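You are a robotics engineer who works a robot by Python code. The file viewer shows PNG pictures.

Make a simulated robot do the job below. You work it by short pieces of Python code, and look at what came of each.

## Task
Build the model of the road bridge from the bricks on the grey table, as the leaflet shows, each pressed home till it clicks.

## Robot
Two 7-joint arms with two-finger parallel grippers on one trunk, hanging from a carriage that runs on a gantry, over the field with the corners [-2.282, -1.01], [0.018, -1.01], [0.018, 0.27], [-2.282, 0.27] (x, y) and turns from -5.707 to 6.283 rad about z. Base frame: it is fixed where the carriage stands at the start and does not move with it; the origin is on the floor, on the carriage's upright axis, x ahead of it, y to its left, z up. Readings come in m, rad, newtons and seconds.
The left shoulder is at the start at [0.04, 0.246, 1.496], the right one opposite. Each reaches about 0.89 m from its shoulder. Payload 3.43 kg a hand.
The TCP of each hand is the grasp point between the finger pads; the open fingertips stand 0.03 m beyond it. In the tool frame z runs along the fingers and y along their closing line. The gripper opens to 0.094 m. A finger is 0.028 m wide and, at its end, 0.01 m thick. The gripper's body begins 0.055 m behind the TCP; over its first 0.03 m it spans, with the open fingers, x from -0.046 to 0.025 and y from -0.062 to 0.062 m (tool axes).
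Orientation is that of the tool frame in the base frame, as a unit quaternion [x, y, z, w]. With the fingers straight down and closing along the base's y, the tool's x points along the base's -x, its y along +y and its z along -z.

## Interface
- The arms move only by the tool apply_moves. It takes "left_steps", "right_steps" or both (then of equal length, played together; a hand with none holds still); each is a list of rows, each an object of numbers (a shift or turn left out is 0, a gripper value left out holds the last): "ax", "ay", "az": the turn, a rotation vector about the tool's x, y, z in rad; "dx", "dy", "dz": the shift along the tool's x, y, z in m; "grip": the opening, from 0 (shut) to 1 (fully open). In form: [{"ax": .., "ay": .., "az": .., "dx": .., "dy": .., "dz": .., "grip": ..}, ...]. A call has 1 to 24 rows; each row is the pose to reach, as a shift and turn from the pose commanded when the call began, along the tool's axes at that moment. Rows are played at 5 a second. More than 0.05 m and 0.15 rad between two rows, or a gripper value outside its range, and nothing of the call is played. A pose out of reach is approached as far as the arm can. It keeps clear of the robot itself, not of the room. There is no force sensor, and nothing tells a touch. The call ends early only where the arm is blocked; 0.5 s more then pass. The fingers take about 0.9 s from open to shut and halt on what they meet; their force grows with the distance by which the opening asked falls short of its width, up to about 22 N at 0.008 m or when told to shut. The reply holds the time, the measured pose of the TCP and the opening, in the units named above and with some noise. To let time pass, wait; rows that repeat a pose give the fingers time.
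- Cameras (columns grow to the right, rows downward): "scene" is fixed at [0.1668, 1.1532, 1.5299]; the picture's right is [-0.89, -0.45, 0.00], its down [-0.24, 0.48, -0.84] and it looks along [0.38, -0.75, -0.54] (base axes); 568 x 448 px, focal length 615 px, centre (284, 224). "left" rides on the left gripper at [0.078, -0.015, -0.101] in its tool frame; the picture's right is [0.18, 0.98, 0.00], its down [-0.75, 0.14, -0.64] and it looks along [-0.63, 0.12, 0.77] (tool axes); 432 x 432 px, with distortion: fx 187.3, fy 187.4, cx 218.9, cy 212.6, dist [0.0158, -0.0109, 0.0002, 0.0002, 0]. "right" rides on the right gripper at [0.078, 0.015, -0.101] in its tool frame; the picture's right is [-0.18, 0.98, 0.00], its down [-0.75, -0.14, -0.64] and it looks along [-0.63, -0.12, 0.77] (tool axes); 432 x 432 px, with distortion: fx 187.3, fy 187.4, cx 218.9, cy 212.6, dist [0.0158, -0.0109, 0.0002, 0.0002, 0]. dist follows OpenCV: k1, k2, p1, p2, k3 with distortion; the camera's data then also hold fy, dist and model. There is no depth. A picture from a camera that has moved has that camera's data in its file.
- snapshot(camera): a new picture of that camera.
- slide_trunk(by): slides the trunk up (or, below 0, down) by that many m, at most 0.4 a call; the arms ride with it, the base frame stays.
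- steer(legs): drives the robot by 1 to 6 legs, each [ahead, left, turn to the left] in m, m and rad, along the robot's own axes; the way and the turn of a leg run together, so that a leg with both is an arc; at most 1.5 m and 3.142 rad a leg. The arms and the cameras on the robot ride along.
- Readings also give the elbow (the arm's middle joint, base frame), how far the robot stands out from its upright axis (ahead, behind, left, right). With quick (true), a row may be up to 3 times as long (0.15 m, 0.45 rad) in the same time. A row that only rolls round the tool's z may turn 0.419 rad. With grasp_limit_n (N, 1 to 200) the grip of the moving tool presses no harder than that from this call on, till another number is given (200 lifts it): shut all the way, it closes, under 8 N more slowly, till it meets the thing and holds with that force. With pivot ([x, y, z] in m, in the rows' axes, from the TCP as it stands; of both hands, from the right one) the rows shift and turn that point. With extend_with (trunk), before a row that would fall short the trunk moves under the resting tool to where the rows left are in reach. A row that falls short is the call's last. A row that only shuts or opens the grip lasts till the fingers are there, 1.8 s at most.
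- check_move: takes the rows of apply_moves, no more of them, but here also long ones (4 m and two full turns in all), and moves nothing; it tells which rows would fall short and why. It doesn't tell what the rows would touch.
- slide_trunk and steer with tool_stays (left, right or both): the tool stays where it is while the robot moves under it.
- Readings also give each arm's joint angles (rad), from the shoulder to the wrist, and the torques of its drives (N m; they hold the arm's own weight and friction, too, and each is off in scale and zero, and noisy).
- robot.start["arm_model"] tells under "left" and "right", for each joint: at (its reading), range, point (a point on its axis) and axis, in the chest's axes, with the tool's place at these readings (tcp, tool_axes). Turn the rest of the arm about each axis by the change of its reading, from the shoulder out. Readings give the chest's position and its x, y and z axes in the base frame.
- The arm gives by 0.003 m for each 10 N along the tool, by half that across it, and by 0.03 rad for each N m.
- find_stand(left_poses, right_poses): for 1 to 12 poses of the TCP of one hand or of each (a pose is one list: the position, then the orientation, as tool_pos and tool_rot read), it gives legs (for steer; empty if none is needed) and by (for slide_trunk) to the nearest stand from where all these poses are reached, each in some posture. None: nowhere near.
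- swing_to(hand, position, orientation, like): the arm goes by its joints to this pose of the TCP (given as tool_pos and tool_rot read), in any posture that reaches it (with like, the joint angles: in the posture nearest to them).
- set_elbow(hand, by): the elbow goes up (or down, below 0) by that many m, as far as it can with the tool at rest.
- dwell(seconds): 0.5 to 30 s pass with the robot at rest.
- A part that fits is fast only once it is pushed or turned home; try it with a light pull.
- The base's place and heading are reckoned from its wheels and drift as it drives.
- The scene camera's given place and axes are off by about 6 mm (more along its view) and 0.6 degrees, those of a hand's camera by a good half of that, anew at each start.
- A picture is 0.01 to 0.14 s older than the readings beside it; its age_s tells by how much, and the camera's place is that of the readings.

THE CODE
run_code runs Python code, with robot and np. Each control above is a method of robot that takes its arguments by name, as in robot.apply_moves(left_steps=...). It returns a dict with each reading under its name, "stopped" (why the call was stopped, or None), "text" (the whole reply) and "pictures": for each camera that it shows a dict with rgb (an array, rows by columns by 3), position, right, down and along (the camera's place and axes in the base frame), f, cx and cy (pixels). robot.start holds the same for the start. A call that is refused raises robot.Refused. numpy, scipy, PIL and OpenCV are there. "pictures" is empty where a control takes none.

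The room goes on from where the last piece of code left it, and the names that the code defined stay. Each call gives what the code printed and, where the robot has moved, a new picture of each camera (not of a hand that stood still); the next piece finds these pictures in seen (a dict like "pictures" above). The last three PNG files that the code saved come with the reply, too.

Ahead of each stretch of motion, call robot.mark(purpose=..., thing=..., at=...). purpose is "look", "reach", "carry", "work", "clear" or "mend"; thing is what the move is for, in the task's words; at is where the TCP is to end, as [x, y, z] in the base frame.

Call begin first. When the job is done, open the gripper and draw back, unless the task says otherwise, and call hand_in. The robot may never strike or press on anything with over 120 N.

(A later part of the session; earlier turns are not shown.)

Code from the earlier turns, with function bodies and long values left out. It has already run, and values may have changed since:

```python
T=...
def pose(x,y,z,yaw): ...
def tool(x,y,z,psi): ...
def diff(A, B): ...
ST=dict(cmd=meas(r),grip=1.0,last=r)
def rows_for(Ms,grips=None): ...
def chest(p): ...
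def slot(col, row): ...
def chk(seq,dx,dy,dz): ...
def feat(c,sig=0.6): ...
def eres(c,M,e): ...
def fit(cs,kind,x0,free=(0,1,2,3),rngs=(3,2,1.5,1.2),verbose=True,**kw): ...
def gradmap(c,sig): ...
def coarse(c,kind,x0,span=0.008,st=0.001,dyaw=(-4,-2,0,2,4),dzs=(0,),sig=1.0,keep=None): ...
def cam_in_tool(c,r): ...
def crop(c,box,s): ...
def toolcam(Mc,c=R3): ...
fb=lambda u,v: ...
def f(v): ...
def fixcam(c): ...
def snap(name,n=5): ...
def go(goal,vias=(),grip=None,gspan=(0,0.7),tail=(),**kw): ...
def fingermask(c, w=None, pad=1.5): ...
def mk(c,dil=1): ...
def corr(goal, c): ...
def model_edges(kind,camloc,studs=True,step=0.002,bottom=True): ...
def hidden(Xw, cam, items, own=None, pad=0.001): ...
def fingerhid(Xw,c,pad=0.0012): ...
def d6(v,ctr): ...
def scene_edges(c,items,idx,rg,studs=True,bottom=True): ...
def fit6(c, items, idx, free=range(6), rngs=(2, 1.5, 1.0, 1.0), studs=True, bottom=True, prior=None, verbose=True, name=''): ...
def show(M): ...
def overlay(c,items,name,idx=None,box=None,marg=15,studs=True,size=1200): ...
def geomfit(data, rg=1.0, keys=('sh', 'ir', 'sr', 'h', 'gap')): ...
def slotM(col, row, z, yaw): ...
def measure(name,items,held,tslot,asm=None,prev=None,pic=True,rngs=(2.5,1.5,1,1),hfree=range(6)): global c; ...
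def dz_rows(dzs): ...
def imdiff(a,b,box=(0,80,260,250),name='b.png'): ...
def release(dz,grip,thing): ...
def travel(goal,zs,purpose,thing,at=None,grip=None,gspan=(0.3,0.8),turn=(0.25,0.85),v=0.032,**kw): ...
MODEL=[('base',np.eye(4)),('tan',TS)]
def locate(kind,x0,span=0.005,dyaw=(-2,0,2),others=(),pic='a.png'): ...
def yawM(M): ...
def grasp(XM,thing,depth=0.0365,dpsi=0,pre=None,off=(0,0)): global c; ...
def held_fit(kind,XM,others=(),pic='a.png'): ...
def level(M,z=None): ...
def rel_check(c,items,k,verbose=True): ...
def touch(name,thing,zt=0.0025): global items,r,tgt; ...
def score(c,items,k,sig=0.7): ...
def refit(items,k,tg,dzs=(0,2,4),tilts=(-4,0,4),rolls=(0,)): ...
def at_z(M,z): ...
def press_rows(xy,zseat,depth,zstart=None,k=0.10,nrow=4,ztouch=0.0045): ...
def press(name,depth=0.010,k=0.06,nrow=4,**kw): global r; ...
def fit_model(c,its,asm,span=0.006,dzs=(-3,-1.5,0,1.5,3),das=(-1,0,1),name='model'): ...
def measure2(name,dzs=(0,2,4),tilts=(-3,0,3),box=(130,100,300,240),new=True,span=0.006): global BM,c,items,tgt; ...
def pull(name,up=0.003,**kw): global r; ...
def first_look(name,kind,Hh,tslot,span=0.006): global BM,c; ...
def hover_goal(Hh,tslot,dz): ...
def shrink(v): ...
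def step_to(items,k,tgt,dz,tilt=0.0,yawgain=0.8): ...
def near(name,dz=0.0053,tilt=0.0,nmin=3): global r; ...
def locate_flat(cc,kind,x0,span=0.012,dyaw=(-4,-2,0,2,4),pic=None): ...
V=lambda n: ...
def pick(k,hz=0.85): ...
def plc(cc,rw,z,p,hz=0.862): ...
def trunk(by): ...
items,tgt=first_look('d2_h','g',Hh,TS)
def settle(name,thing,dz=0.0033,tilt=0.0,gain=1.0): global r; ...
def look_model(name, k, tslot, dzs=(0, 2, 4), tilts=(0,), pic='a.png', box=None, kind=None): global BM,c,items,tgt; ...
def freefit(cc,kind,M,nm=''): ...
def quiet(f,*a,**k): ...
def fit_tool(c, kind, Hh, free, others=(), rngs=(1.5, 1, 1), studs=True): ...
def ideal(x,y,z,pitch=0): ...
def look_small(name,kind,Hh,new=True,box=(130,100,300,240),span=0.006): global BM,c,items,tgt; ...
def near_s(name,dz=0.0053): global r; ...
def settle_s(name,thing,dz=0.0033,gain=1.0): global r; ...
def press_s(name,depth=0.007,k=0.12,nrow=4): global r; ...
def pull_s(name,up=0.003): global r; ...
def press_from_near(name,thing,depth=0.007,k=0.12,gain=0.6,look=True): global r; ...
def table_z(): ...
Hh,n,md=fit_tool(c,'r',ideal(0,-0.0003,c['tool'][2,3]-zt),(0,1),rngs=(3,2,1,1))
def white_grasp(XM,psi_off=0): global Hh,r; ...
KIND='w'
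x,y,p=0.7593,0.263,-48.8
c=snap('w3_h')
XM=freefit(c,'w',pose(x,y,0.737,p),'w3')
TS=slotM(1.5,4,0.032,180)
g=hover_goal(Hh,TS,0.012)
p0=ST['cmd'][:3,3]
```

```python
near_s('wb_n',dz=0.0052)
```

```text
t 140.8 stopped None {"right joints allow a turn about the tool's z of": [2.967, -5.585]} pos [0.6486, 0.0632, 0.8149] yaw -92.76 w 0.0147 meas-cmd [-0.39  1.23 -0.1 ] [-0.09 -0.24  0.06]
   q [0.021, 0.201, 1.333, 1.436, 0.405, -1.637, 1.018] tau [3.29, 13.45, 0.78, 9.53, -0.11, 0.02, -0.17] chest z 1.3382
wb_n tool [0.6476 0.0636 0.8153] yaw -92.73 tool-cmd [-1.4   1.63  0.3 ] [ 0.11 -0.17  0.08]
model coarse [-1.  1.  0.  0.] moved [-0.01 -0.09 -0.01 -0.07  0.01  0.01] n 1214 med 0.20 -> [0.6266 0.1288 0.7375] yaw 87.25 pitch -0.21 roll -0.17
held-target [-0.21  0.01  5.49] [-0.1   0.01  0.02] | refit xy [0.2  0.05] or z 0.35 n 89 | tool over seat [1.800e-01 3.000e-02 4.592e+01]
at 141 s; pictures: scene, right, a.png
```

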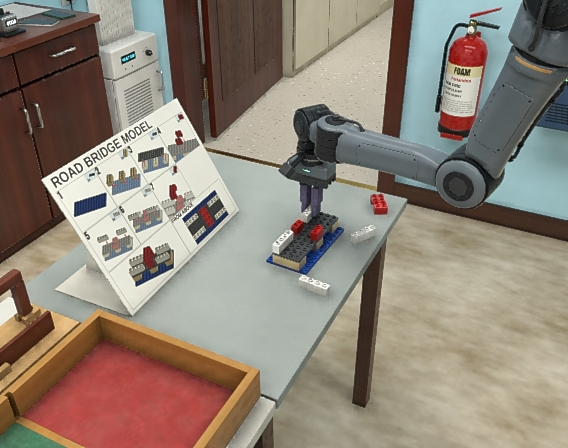

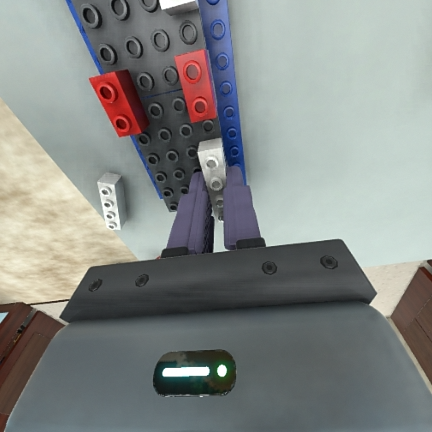

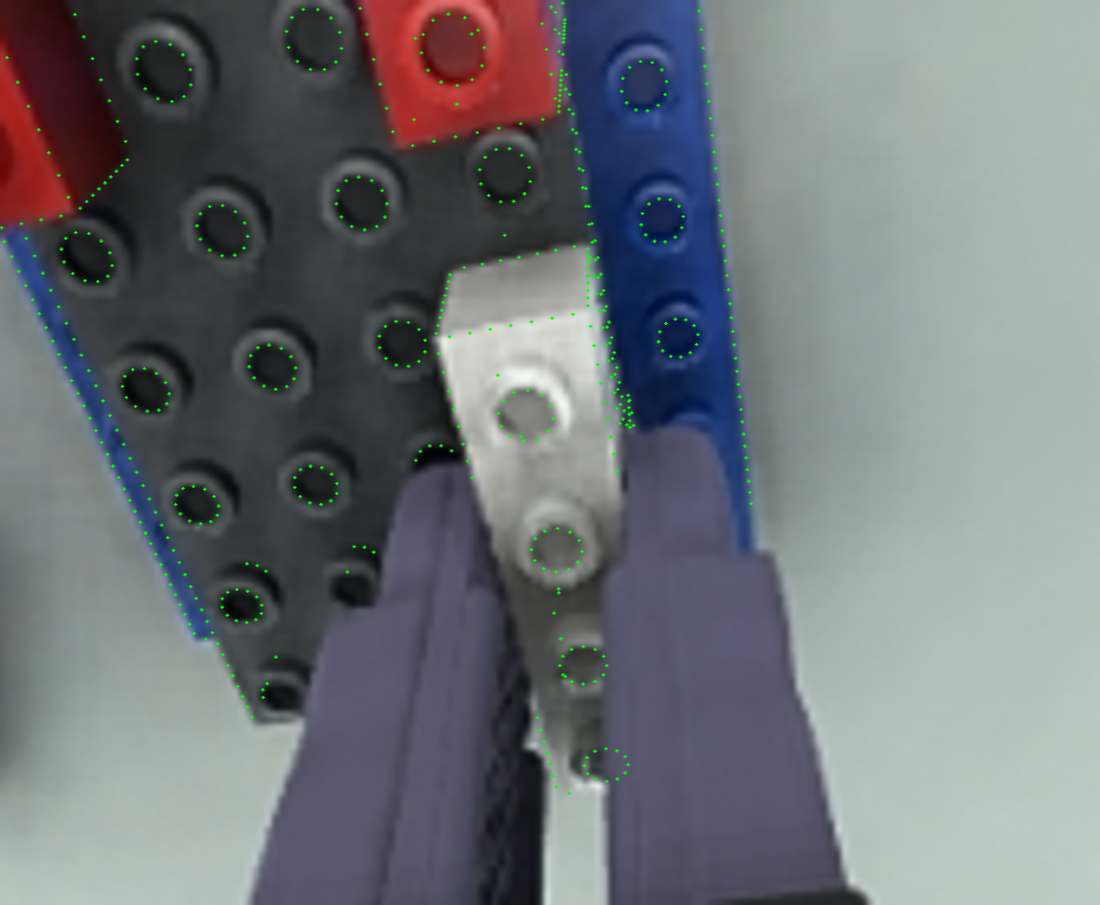

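```python
press_from_near('wb_p','white 1x4 brick',depth=0.008,gain=0.0)
def seated(tol=0.9):
    dp,dr=diff(items[-1][1],tgt); H3,_,_=fit_tool(c,KIND,Hh,(2,),items[:-1]); slip=-(H3-Hh)[2,3]*1000
    return dp[2]<tol and abs(slip)<0.7 and np.hypot(dp[0],dp[1])<0.7
assert seated()
pull_s('wb_f',up=0.003)
```

```text
t 141.9 stopped None {"right joints allow a turn about the tool's z of": [4.189, -6.283]} pos [0.6498, 0.0625, 0.8096] yaw -92.68 w 0.0147 meas-cmd [1.96 0.19 8.09] [ 0.08 -0.25  0.14]
   q [0.028, 0.201, 1.339, 1.415, 0.403, -1.62, 1.014] tau [2.36, 7.44, 0.25, 3.17, -0.24, 1.23, -0.11] chest z 1.3385
wb_p tool [0.6479 0.062  0.8085] yaw -92.74 tool-cmd [ 0.01 -0.27  7.01] [ 0.19 -0.09  0.07]
model coarse [ 0. -2.  0.  0.] moved [-0.01 -0.07  0.02 -0.09 -0.02  0.04] n 1178 med 0.19 -> [0.6264 0.1272 0.7363] yaw 87.39 pitch -0.12 roll -0.12
held-target [-0.01  0.01 -0.12] [ 0.08  0.04 -0.13] | refit xy [0.21 0.12] or z 0.31 n 95 | tool over seat [ 4.40e-01 -3.00e-02  4.03e+01]
t 142.8 stopped None {"right joints allow a turn about the tool's z of": [2.967, -5.585]} pos [0.6493, 0.0625, 0.8111] yaw -92.68 w 0.0147 meas-cmd [ 0.31  0.53 -1.41] [-0.   -0.16  0.14]
   q [0.024, 0.202, 1.333, 1.424, 0.407, -1.628, 1.014] tau [3.08, 13.83, 0.65, 9.82, -0.04, -0.13, -0.13] chest z 1.3381
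wb_f tool [0.6482 0.0623 0.8124] yaw -92.73 tool-cmd [-0.76  0.37 -0.09] [-0.03 -0.08  0.08]
model coarse [0. 0. 3. 0.] moved [-0.   -0.05  0.03 -0.04 -0.02  0.03] n 1181 med 0.20 -> [0.6268 0.1272 0.7399] yaw 87.35 pitch 0.13 roll -0.13
held-target [-0.02  0.03 -0.12] [ 0.1   0.05 -0.09] | refit xy [0.2  0.16] or z 0.34 n 93 | tool over seat [ 0.44  0.15 40.31]
at 143 s; pictures: scene, a.png
```

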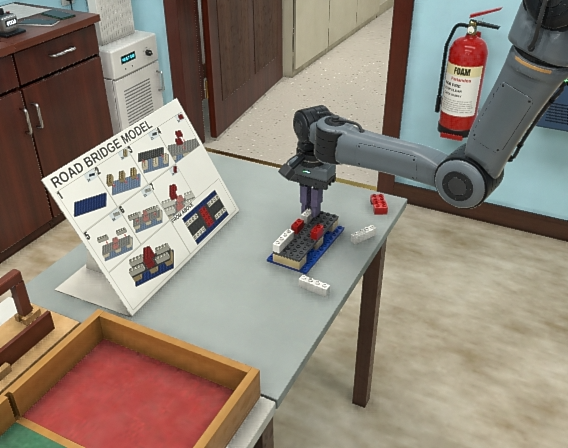

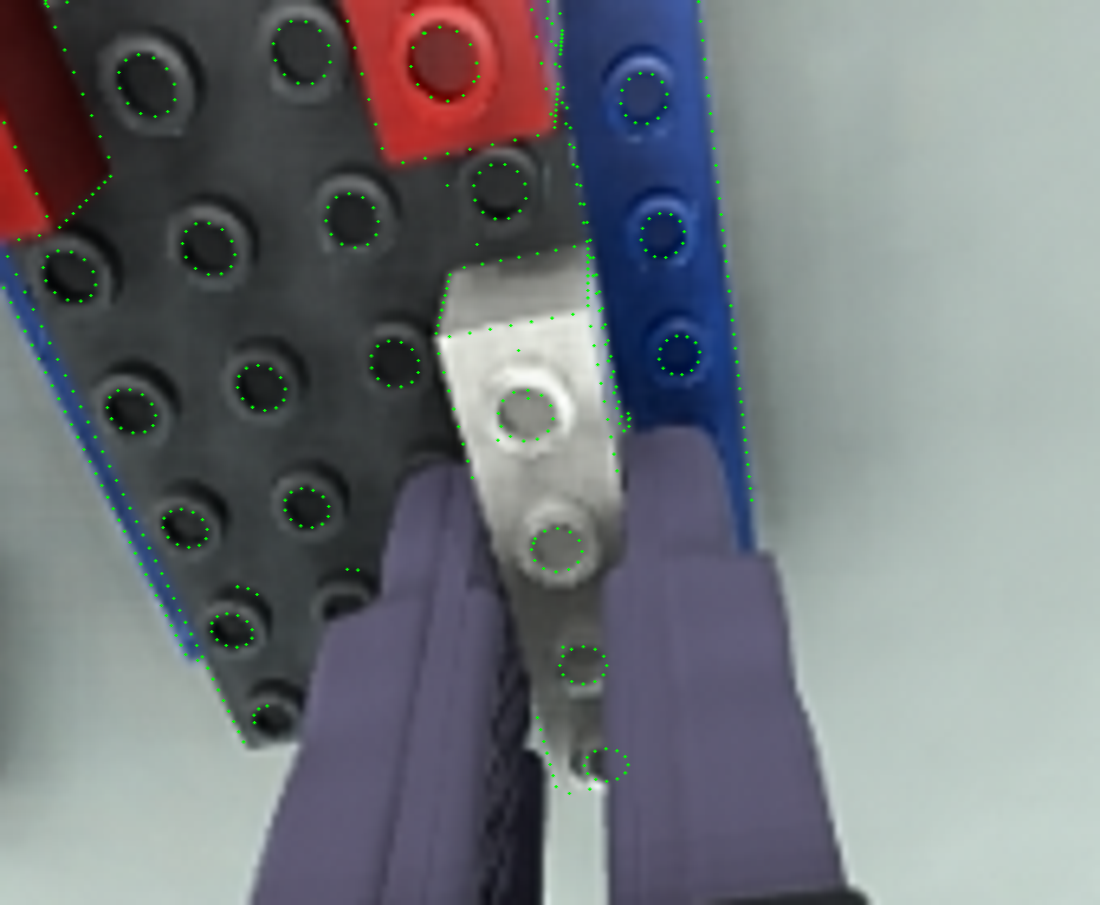

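```python
MODEL.append(('w',TS))
r=release(-0.003,0.31,'white 1x4 brick')
x,y,z,p=T['w2']; C=ST['cmd']; sx,sy=slot(1.5,1)
seq=[at_z(C,0.858),tool(x,y,0.858,p),tool(x,y,0.774,p),tool(x,y,0.852,p),tool(sx,sy,0.852,-93),tool(sx,sy,0.80,-93)]
t=robot.check_move(right_steps=rows_for(seq))['text']; print(t[:200]); assert 'every row' in t
r=travel(tool(x,y,0.811,p),0.858,'reach','white 1x4 brick',at=[x,y,0.777],grip=0.35,turn=(0.28,0.9),v=0.026)
c=snap('w2_h')
XM=freefit(c,'w',pose(x,y,0.737,p),'w2'); overlay(c,[('w',XM)],'a.png',marg=30,size=800)
```

```text
t 143.7 stopped None {"right joints allow a turn about the tool's z of": [2.967, -5.585]} pos [0.6494, 0.0616, 0.8107] yaw -92.68 w 0.0299 meas-cmd [ 0.41 -0.37  1.19] [-0.01 -0.32  0.14]
   q [0.026, 0.202, 1.337, 1.419, 0.407, -1.623, 1.012] tau [2.2, 13.05, 0.19, 9.67, -0.01, -0.11, -0.09] chest z 1.3382
every row is in reach
t 146.0 stopped None {"right joints allow a turn about the tool's z of": [2.269, -5.585]} pos [0.5263, 0.0436, 0.8119] yaw -116.81 w 0.0324 meas-cmd [ 0.02 -1.25  0.9 ] [ 0.22 -0.13 -0.16]
   q [-0.082, -0.099, 1.382, 1.775, 0.618, -1.682, 1.18] tau [0.54, 7.95, 1.3, 9.19, -0.02, 0.03, -0.16] chest z 1.3382
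w2_h tool [0.5255 0.0454 0.8121] yaw -116.73 tool-cmd [-0.75  0.56  1.1 ] [ 0.19 -0.11 -0.07]
w moved [ 0.01  0.47  0.    0.    0.   -0.05] n 139 med 0.18 -> [0.5243 0.0443 0.7370] yaw -116.70 pitch 0.00 roll 0.00
w2 moved [ 0.09  0.14  0.31  0.    0.   -0.07] n 236 med 0.13 -> [0.5244 0.0445 0.7373] yaw -116.77 pitch 0.00 roll 0.00
at 146 s; pictures: scene, right, a.png
```

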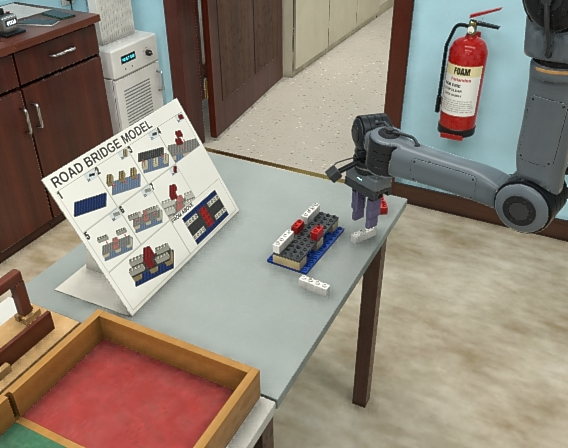

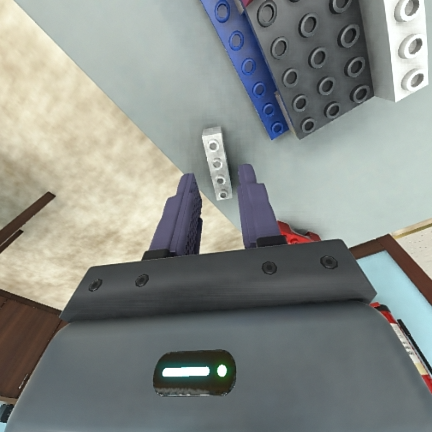

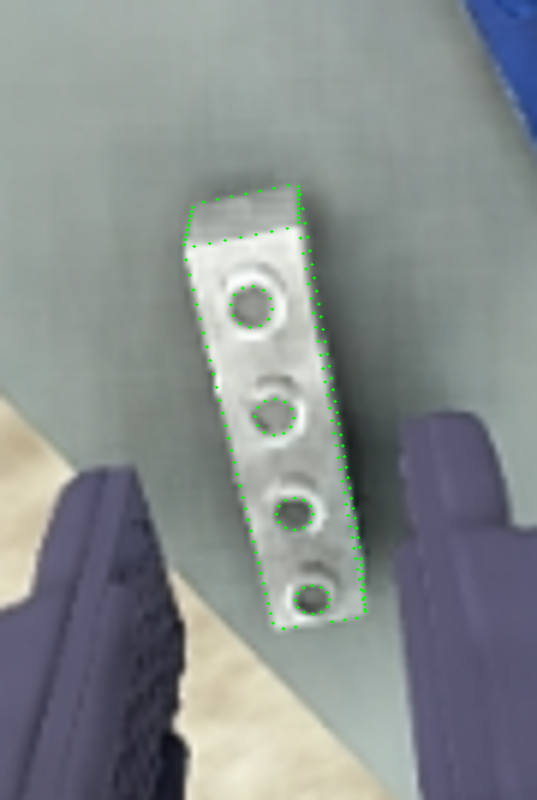

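```python
white_grasp(XM)
Hh[:3,3]+=[-0.0002,-0.0001,0.0004]
TS=slotM(1.5,1,0.032,180)
g=hover_goal(Hh,TS,0.012)
r=travel(g,0.85,'carry','white 1x4 brick',at=g[:3,3]-[0,0,0.012],turn=(0.1,0.6),v=0.022)
look_small('wc_h','w',Hh,box=(100,0,330,260))
```

```text
t 147.7 stopped None {"right joints allow a turn about the tool's z of": [2.618, -5.76]} pos [0.5271, 0.0445, 0.7766] yaw -116.66 w 0.0147 meas-cmd [1.97 0.59 0.39] [ 0.15 -0.27  0.04]
   q [-0.012, -0.103, 1.443, 1.676, 0.604, -1.567, 1.129] tau [0.5, 7.74, 0.25, 9.53, -0.02, -0.09, -0.11] chest z 1.3382
g_70 tool [0.5242 0.0444 0.7777] yaw -116.66 tool-cmd [-0.95  0.47  1.47] [ 0.16 -0.16  0.04]
in tool [-0.0008 -0.0004  0.0397] 137 0.16 prior [0.0002 0.0001 0.0404]
t 149.8 stopped None {"right joints allow a turn about the tool's z of": [2.793, -5.236]} pos [0.603, 0.0656, 0.8209] yaw -92.84 w 0.0147 meas-cmd [ 2.56  0.27 -0.22] [-0.08 -0.08 -0.19]
   q [-0.035, 0.075, 1.321, 1.613, 0.463, -1.689, 0.981] tau [1.27, 10.13, 0.68, 9.97, 0.04, -0.1, -0.07] chest z 1.3382
wc_h tool [0.6    0.0657 0.8212] yaw -92.83 tool-cmd [-0.41  0.33  0.12] [ 0.07  0.08 -0.18]
model coarse [-1.   0.   1.5  0. ] moved [-0.01 -0.12 -0.15 -0.01  0.03  0.02] n 1223 med 0.20 -> [0.6256 0.1269 0.7378] yaw 87.47 pitch -0.05 roll 0.16
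held-target [ 0.54  0.72 11.29] [ 0.01 -0.08 -0.3 ] | refit xy [-0.04  0.02] or z -0.2 n 97 | tool over seat [ 1.12  1.66 51.41]
at 150 s; pictures: scene, right, b.png, a.png
```

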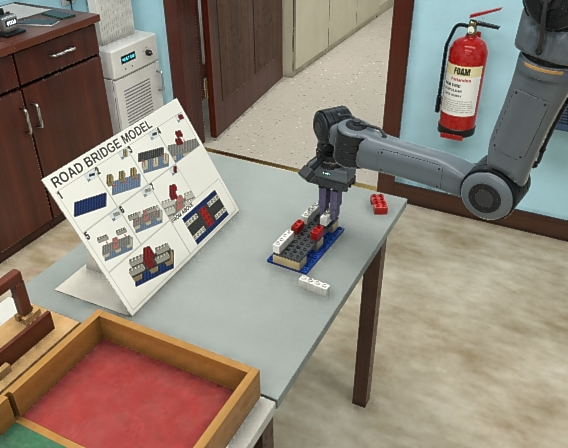

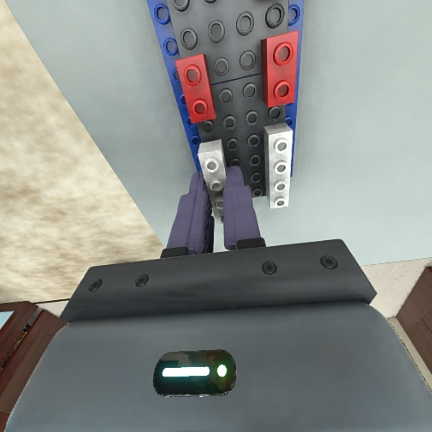

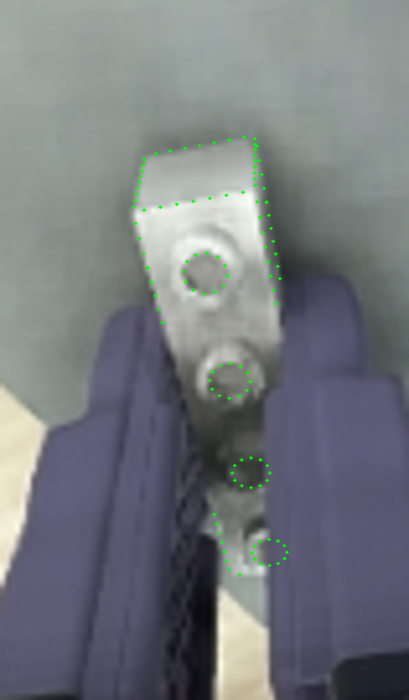

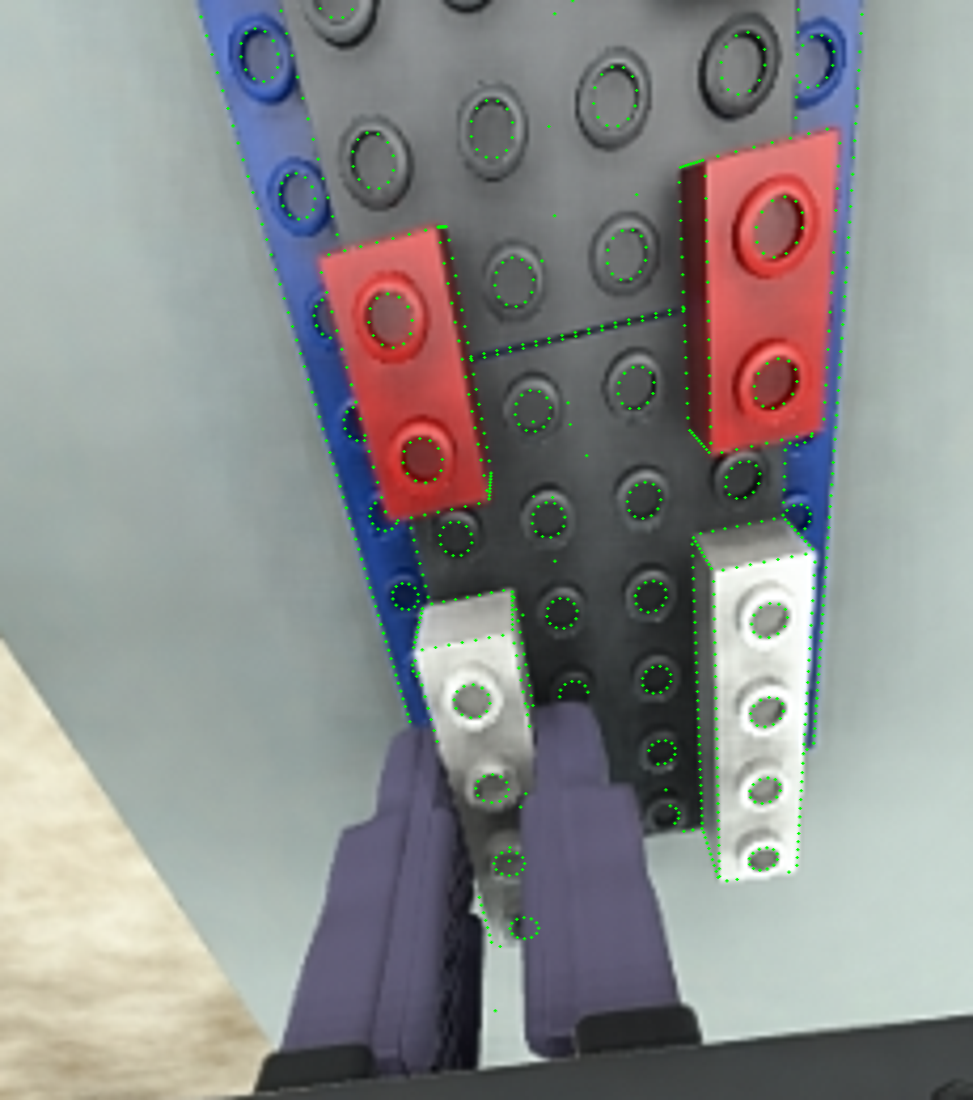

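```python
near_s('wc_n',dz=0.0052)
```

```text
t 150.6 stopped None {"right joints allow a turn about the tool's z of": [2.793, -5.411]} pos [0.5999, 0.0655, 0.8158] yaw -92.19 w 0.0147 meas-cmd [-0.14  0.69  0.77] [ 0.16 -0.    0.22]
   q [-0.03, 0.07, 1.33, 1.604, 0.457, -1.676, 0.967] tau [1.5, 10.21, 0.56, 10.05, 0.0, 0.02, -0.09] chest z 1.3382
wc_n tool [0.5998 0.0652 0.816 ] yaw -92.30 tool-cmd [-0.26  0.39  0.93] [0.13 0.11 0.11]
model coarse [2.  0.  1.5 0. ] moved [-0.04 -0.19 -0.29 -0.14  0.06  0.02] n 1155 med 0.20 -> [0.6272 0.1269 0.7379] yaw 87.47 pitch -0.17 roll 0.06
held-target [-1.28  0.4   6.08] [-0.04  0.06  0.23] | refit xy [-0.04  0.02] or z -0.2 n 101 | tool over seat [-0.68  1.31 46.2 ]
at 151 s; pictures: scene, right, a.png
```

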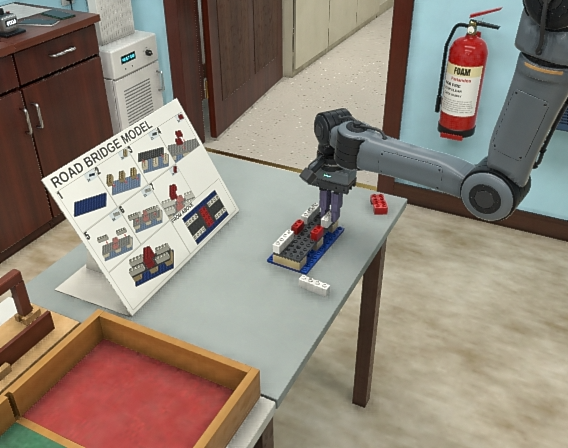

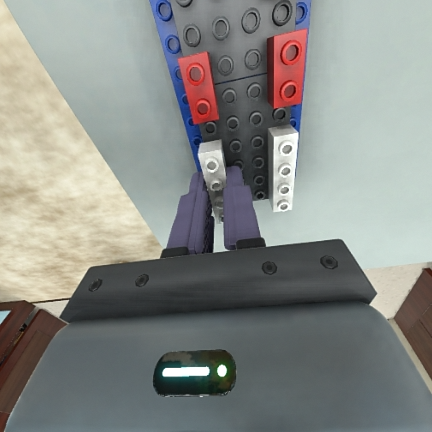

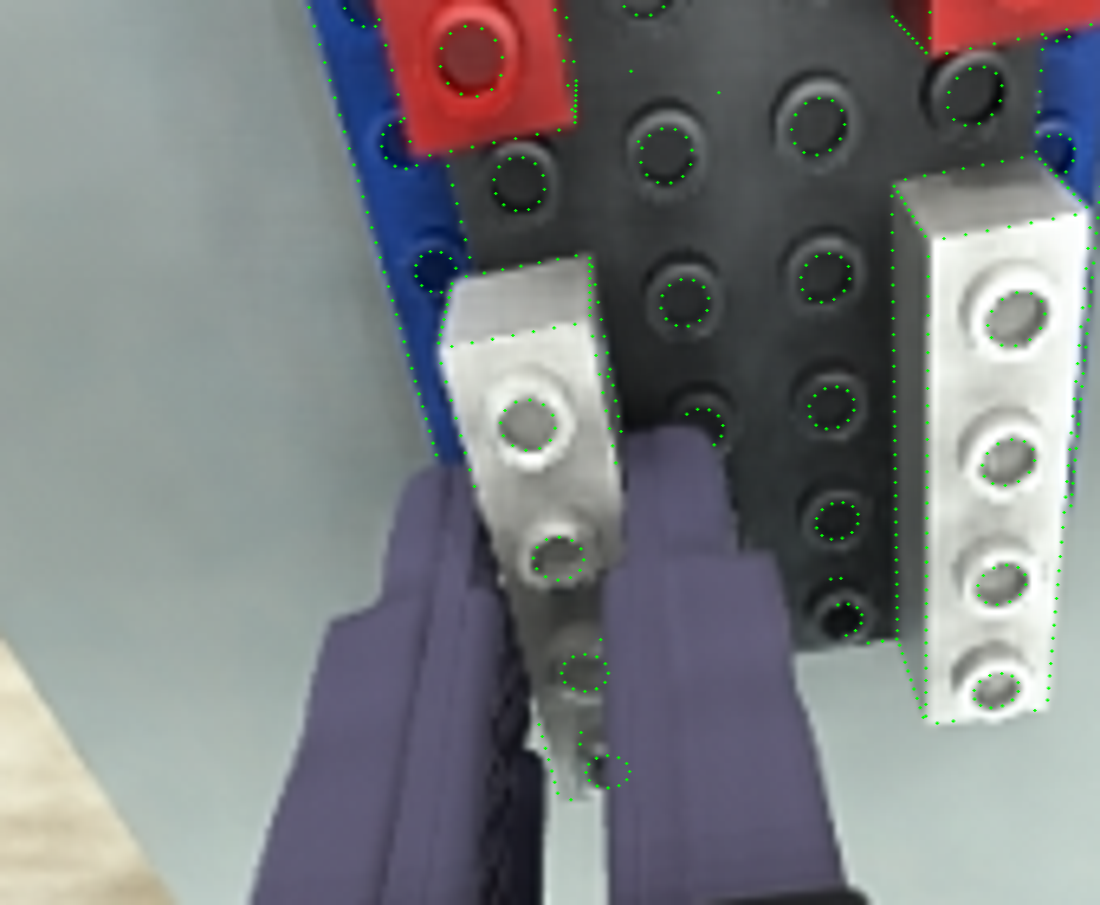

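```python
settle_s('wc_t','white 1x4 brick',dz=0.0034,gain=1.0)
```

```text
t 151.2 stopped None {"right joints allow a turn about the tool's z of": [2.793, -5.411]} pos [0.602, 0.0639, 0.8117] yaw -92.27 w 0.0147 meas-cmd [ 1.03 -0.62 -0.65] [ 0.16 -0.    0.32]
   q [-0.024, 0.072, 1.335, 1.592, 0.456, -1.667, 0.963] tau [1.86, 9.58, 0.85, 9.5, -0.01, -0.01, -0.12] chest z 1.3382
wc_t tool [0.6002 0.0629 0.8132] yaw -92.39 tool-cmd [-0.75 -1.66  0.85] [0.15 0.02 0.2 ]
model coarse [-1.  -2.   1.5  0. ] moved [-0.03 -0.1  -0.12 -0.02  0.07  0.  ] n 1141 med 0.20 -> [0.6264 0.1251 0.7377] yaw 87.70 pitch -0.20 roll -0.02
held-target [-0.15 -0.07  3.58] [-0.04  0.05 -0.08] | refit xy [-0.05  0.03] or z -0.23 n 94 | tool over seat [ 0.39  0.82 43.7 ]
at 151 s; pictures: scene, a.png
```

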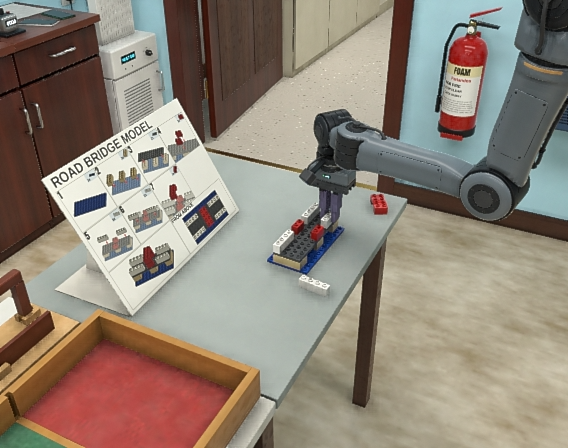

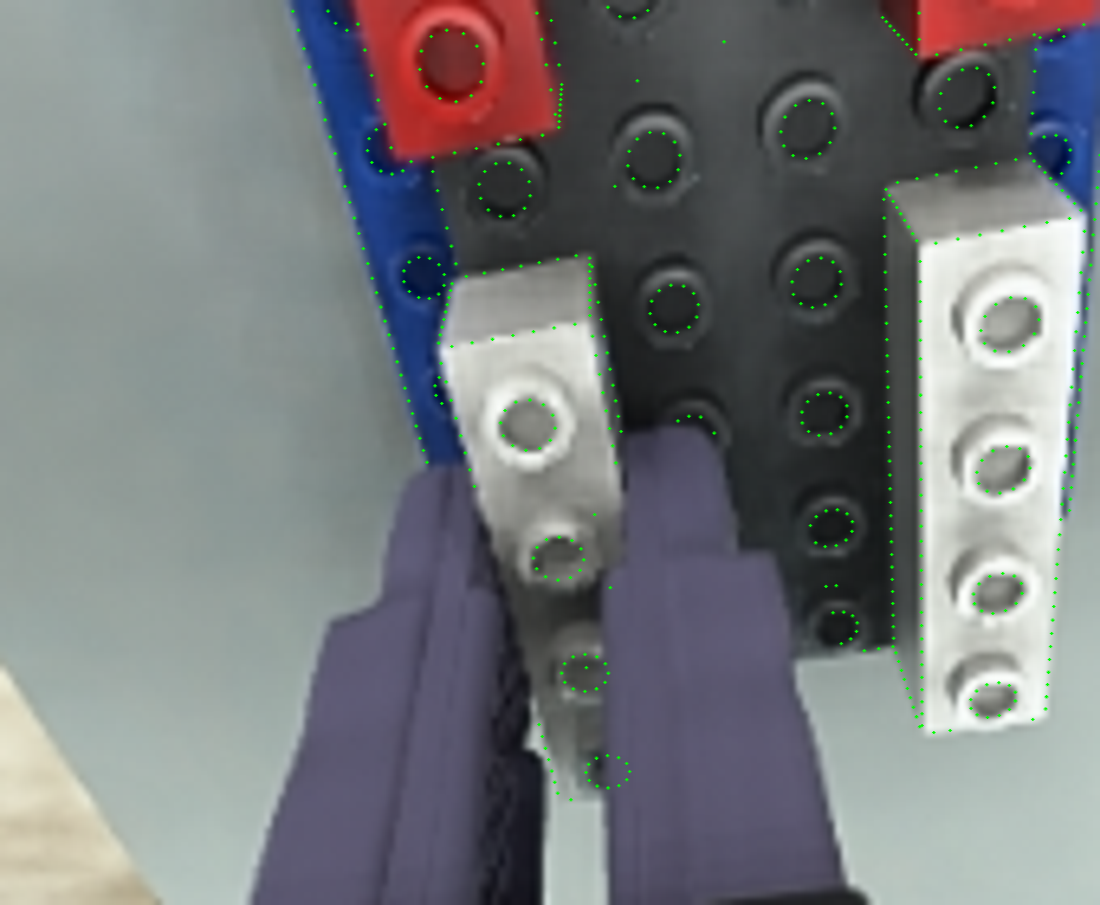

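```python
def press_touch(name,depth=0.008,k=0.12):
    global r
    dp,dr=diff(tgt,items[-1][1]); ST['zseat']=ST['cmd'][2,3]+dp[2]/1000
    press_s(name,depth=depth,k=k,nrow=4)
press_touch('wc_p')
assert seated()
pull_s('wc_f',up=0.003)
```

```text
t 152.2 stopped None {"right joints allow a turn about the tool's z of": [2.793, -5.411]} pos [0.601, 0.0644, 0.8092] yaw -92.27 w 0.0147 meas-cmd [ 1.17 -0.49  8.43] [ 0.08 -0.08  0.32]
   q [-0.019, 0.068, 1.339, 1.583, 0.456, -1.651, 0.96] tau [1.4, 4.93, -0.28, 3.21, -0.13, 1.12, -0.06] chest z 1.3385
wc_p tool [0.6002 0.0649 0.8086] yaw -92.39 tool-cmd [ 0.34 -0.02  7.87] [ 0.04 -0.01  0.2 ]
model coarse [0. 2. 0. 0.] moved [-0.03 -0.02 -0.04  0.02  0.    0.04] n 1118 med 0.20 -> [0.6264 0.1272 0.7371] yaw 87.65 pitch -0.34 roll -0.01
held-target [-0.08 -0.15 -0.22] [-0.3   0.02 -0.05] | refit xy [-0.07  0.  ] or z -0.19 n 92 | tool over seat [ 0.43  0.82 39.9 ]
t 153.1 stopped None {"right joints allow a turn about the tool's z of": [2.793, -5.411]} pos [0.6011, 0.0642, 0.8122] yaw -92.27 w 0.0147 meas-cmd [ 0.13 -0.32  0.43] [-0.08  0.08  0.32]
   q [-0.028, 0.073, 1.332, 1.588, 0.457, -1.663, 0.965] tau [1.71, 10.57, 0.9, 10.43, -0.06, -0.13, -0.16] chest z 1.3381
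wc_f tool [0.5997 0.0634 0.8116] yaw -92.33 tool-cmd [-1.3  -1.11 -0.2 ] [-0.03  0.09  0.26]
model coarse [ 0.  -2.   1.5  0. ] moved [-0.04 -0.03 -0.05  0.06  0.02  0.06] n 1134 med 0.20 -> [0.6257 0.1255 0.7398] yaw 87.67 pitch -0.12 roll 0.14
held-target [-0.12 -0.1  -0.3 ] [-0.16 -0.04 -0.  ] | refit xy [-0.08  0.03] or z -0.24 n 97 | tool over seat [ 0.46  0.92 39.81]
at 153 s; pictures: scene, a.png
```

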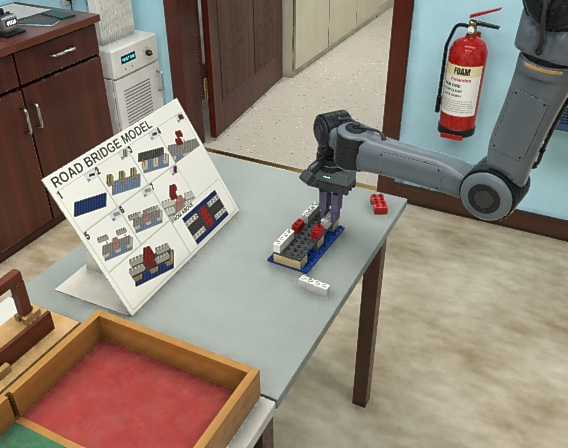

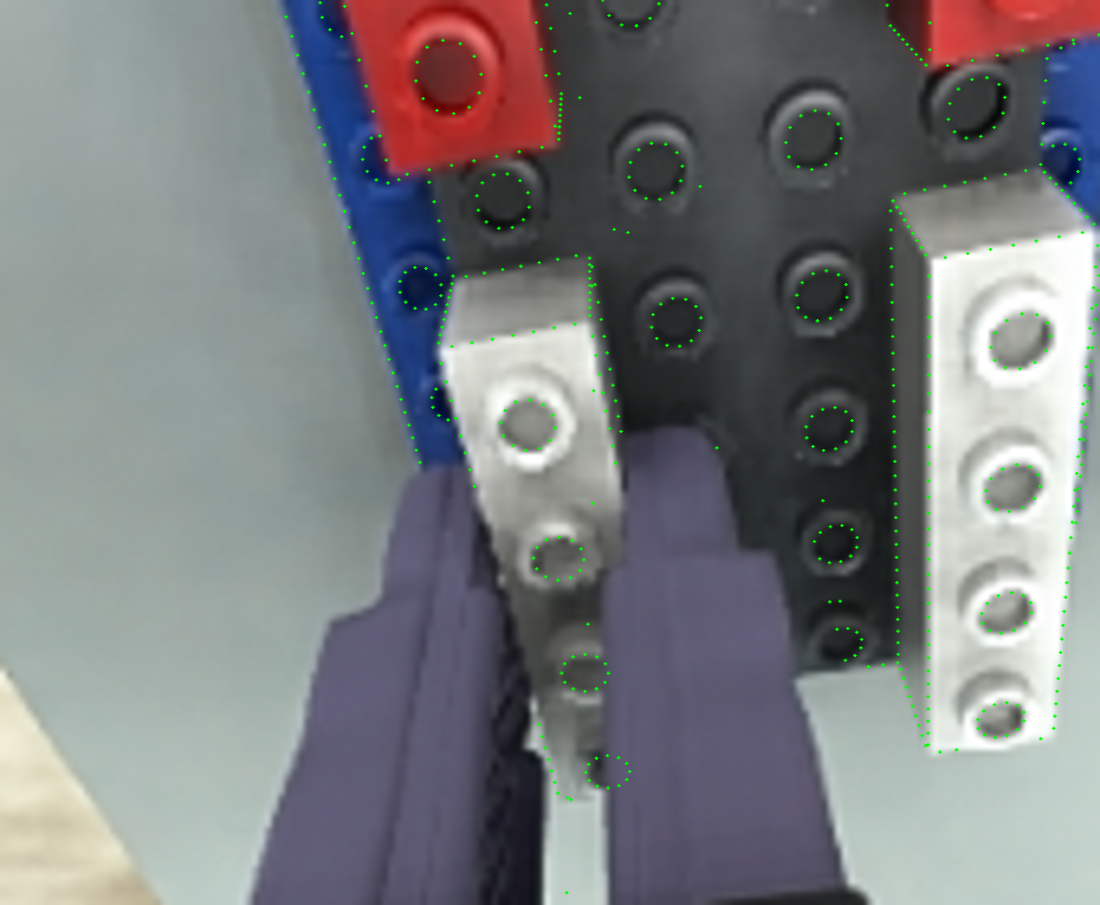

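```python
MODEL.append(('w',TS))
r=release(-0.003,0.31,'white 1x4 brick')
x,y,z,p=T['w1']; C=ST['cmd']; sx,sy=slot(9.5,1)
for psi in (p,p-180):
    mid=(psi-93)/2
    seq=[at_z(C,0.858),tool((x+C[0,3])/2,(y+C[1,3])/2,0.858,mid),tool(x,y,0.858,psi),tool(x,y,0.774,psi),tool(x,y,0.852,psi),tool((x+sx)/2,(y+sy)/2,0.852,mid),tool(sx,sy,0.852,-93),tool(sx,sy,0.80,-93)]
    print(round(psi),robot.check_move(right_steps=rows_for(seq))['text'][:200])
```

```text
t 153.9 stopped None {"right joints allow a turn about the tool's z of": [2.793, -5.411]} pos [0.6006, 0.0644, 0.8101] yaw -92.84 w 0.0293 meas-cmd [-0.37 -0.12  1.33] [ 0.24 -0.25 -0.25]
   q [-0.017, 0.068, 1.34, 1.585, 0.459, -1.649, 0.962] tau [2.3, 10.7, 0.9, 9.86, -0.11, -0.09, -0.16] chest z 1.3382
-6 every row is in reach
-186 every row is in reach
at 154 s; pictures: scene, right
```

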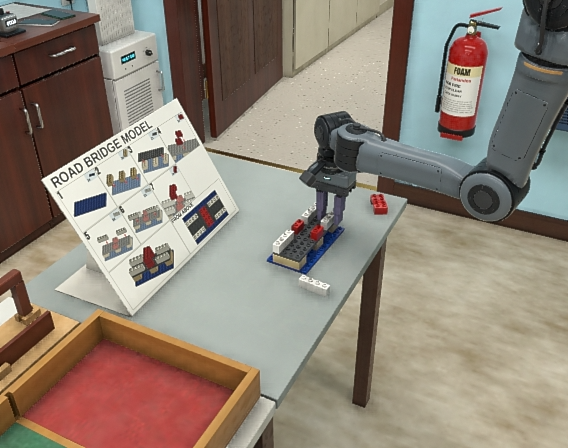

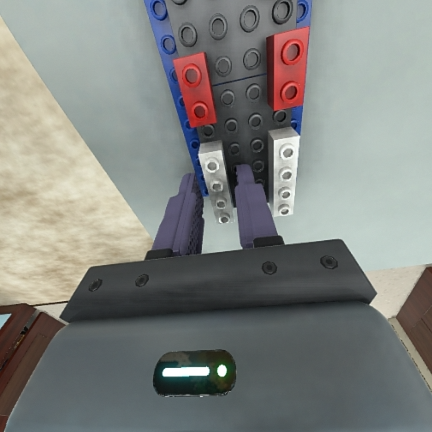

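```python
r=travel(tool(x,y,0.811,p),0.858,'reach','white 1x4 brick',at=[x,y,0.777],grip=0.35,turn=(0.24,0.95),v=0.028)
c=snap('w1_h')
XM=freefit(c,'w',pose(x,y,0.737,p),'w1'); overlay(c,[('w',XM)],'a.png',marg=30,size=800)
```

```text
t 158.2 stopped None {"right joints allow a turn about the tool's z of": [3.665, -4.189]} pos [0.5509, 0.2601, 0.8119] yaw -5.62 w 0.0331 meas-cmd [-1.   0.4  0.9] [-0.  -0.   0.1]
   q [-0.073, -0.113, 0.953, 1.801, -0.061, -1.665, 0.344] tau [5.04, 5.41, 0.21, 9.88, 0.0, -0.09, -0.09] chest z 1.3378
w1_h tool [0.5501 0.2595 0.8103] yaw -5.62 tool-cmd [-1.83 -0.17 -0.71] [-0.11  0.04  0.09]
w moved [-0.65 -0.03  0.    0.    0.   -0.13] n 138 med 0.20 -> [0.5503 0.2607 0.7370] yaw -5.85 pitch 0.00 roll 0.00
w1 moved [ 0.17 -0.07 -0.62  0.    0.    0.01] n 236 med 0.20 -> [0.5504 0.2606 0.7364] yaw -5.84 pitch 0.00 roll 0.00
at 158 s; pictures: scene, right, a.png
```

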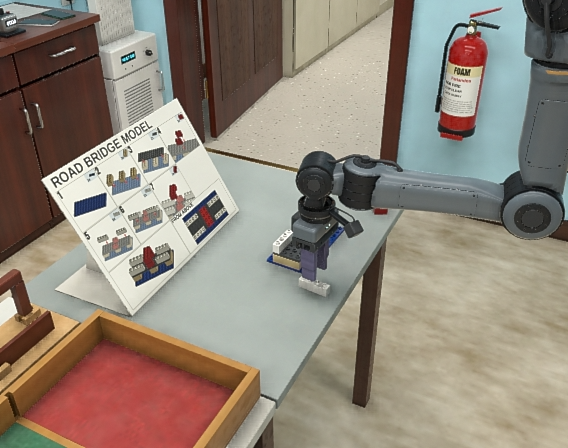

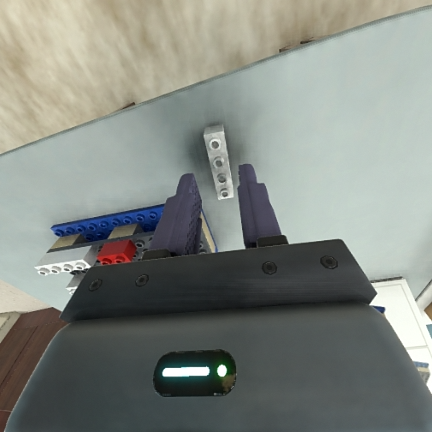

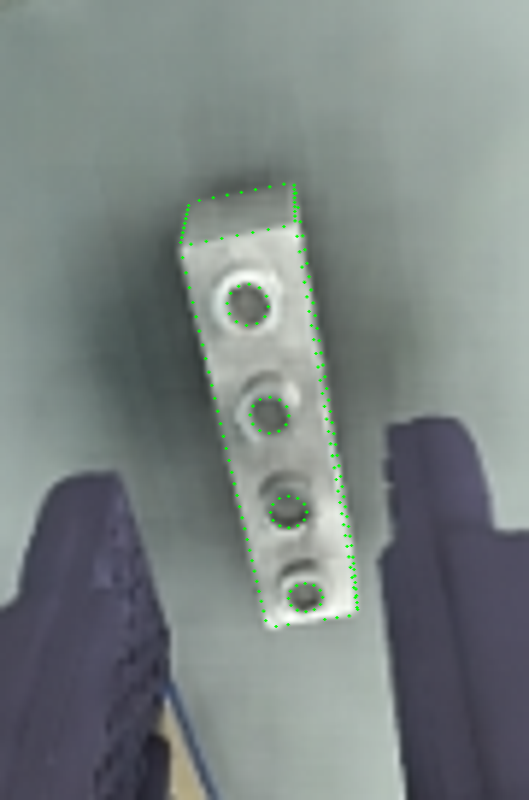

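```python
white_grasp(XM)
Hh[:3,3]+=[-0.0002,-0.0001,0.0003]
TS=slotM(9.5,1,0.032,180)
g=hover_goal(Hh,TS,0.012)
r=travel(g,0.852,'carry','white 1x4 brick',at=g[:3,3]-[0,0,0.012],turn=(0.08,0.75),v=0.024)
look_small('wd_h','w',Hh,box=(100,60,330,260))
```

```text
t 159.9 stopped None {"right joints allow a turn about the tool's z of": [3.84, -4.538]} pos [0.5521, 0.2607, 0.778] yaw -5.96 w 0.0146 meas-cmd [-0.15 -0.07  0.91] [-0.11  0.04 -0.03]
   q [-0.075, -0.103, 0.942, 1.7, -0.052, -1.574, 0.353] tau [5.01, 5.23, 0.37, 9.52, -0.03, -0.11, -0.12] chest z 1.3378
g_77 tool [0.552  0.2609 0.777 ] yaw -6.07 tool-cmd [-0.29  0.15 -0.11] [-0.17  0.22 -0.14]
in tool [ 0.0007 -0.0003  0.0402] 134 0.17 prior [ 0.0014 -0.0004  0.0406]
t 164.0 stopped None {"right joints allow a turn about the tool's z of": [2.269, -5.585]} pos [0.6043, 0.1889, 0.8223] yaw -92.43 w 0.0146 meas-cmd [-0.43 -1.08  0.85] [ 0.17  0.16 -0.1 ]
   q [-0.042, 0.052, 0.99, 1.667, 0.536, -1.705, 1.237] tau [5.36, 8.57, 1.04, 9.15, -0.13, 0.01, -0.15] chest z 1.3378
wd_h tool [0.6042 0.1894 0.8228] yaw -92.50 tool-cmd [-0.49 -0.62  1.35] [ 0.24  0.1  -0.17]
model coarse [ 2.  0.  0. -1.] moved [ 0.01 -0.03 -0.05 -0.03  0.01 -0.  ] n 809 med 0.10 -> [0.6274 0.1253 0.7374] yaw 87.25 pitch 0.07 roll -0.05
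held-target [-2.67 -0.44 13.05] [0.31 0.14 0.25] | refit xy [0.11 0.04] or z 0.15 n 95 | tool over seat [-2.21 -1.1  53.49]
at 164 s; pictures: scene, right, b.png, a.png
```

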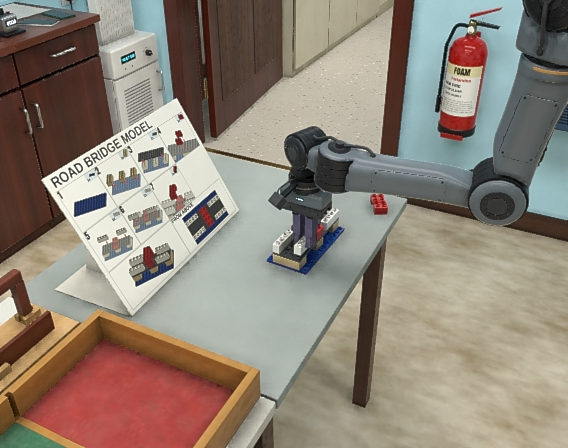

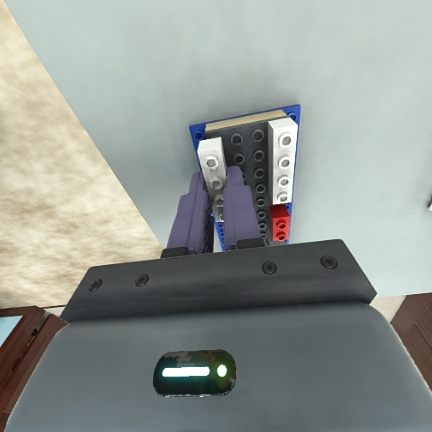

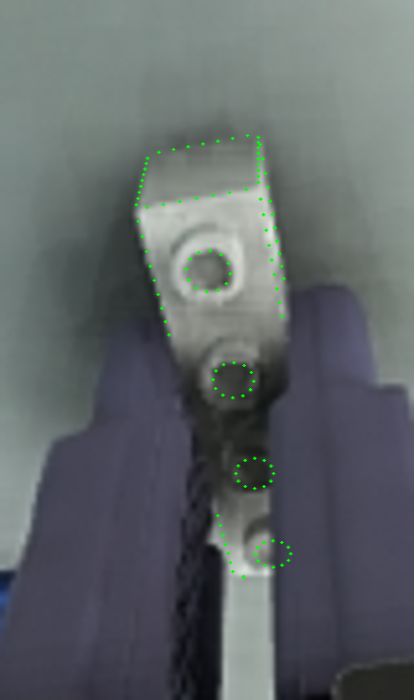

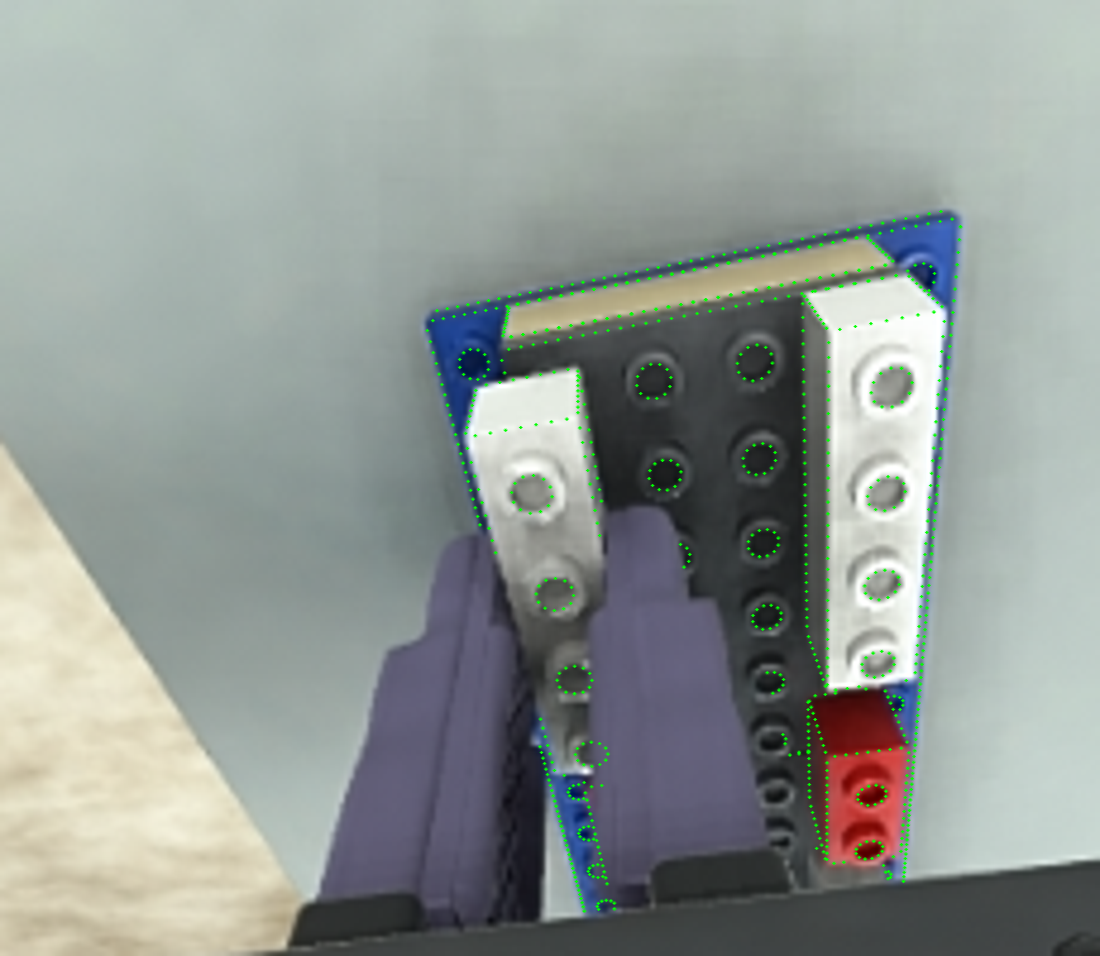

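```python
near_s('wd_n',dz=0.0052)
```

```text
t 164.9 stopped None {"right joints allow a turn about the tool's z of": [2.443, -5.585]} pos [0.6058, 0.1913, 0.8139] yaw -92.43 w 0.0146 meas-cmd [-0.85  1.    0.3 ] [0.17 0.16 0.1 ]
   q [-0.03, 0.051, 0.998, 1.639, 0.532, -1.681, 1.229] tau [4.96, 8.54, 0.81, 9.94, -0.05, 0.0, -0.12] chest z 1.3378
wd_n tool [0.6044 0.1905 0.814 ] yaw -92.54 tool-cmd [-2.28  0.24  0.4 ] [ 0.34  0.16 -0.01]
model coarse [-1.   0.  -1.5  0. ] moved [ 0.01 -0.01 -0.04  0.    0.01  0.01] n 755 med 0.14 -> [0.6259 0.1260 0.7366] yaw 87.19 pitch -0.03 roll 0.05
held-target [-1.23  0.18  4.88] [0.31 0.11 0.26] | refit xy [ 0.1  -0.01] or z 0.11 n 93 | tool over seat [-0.73 -0.54 45.33]
at 165 s; pictures: scene, right, a.png
```

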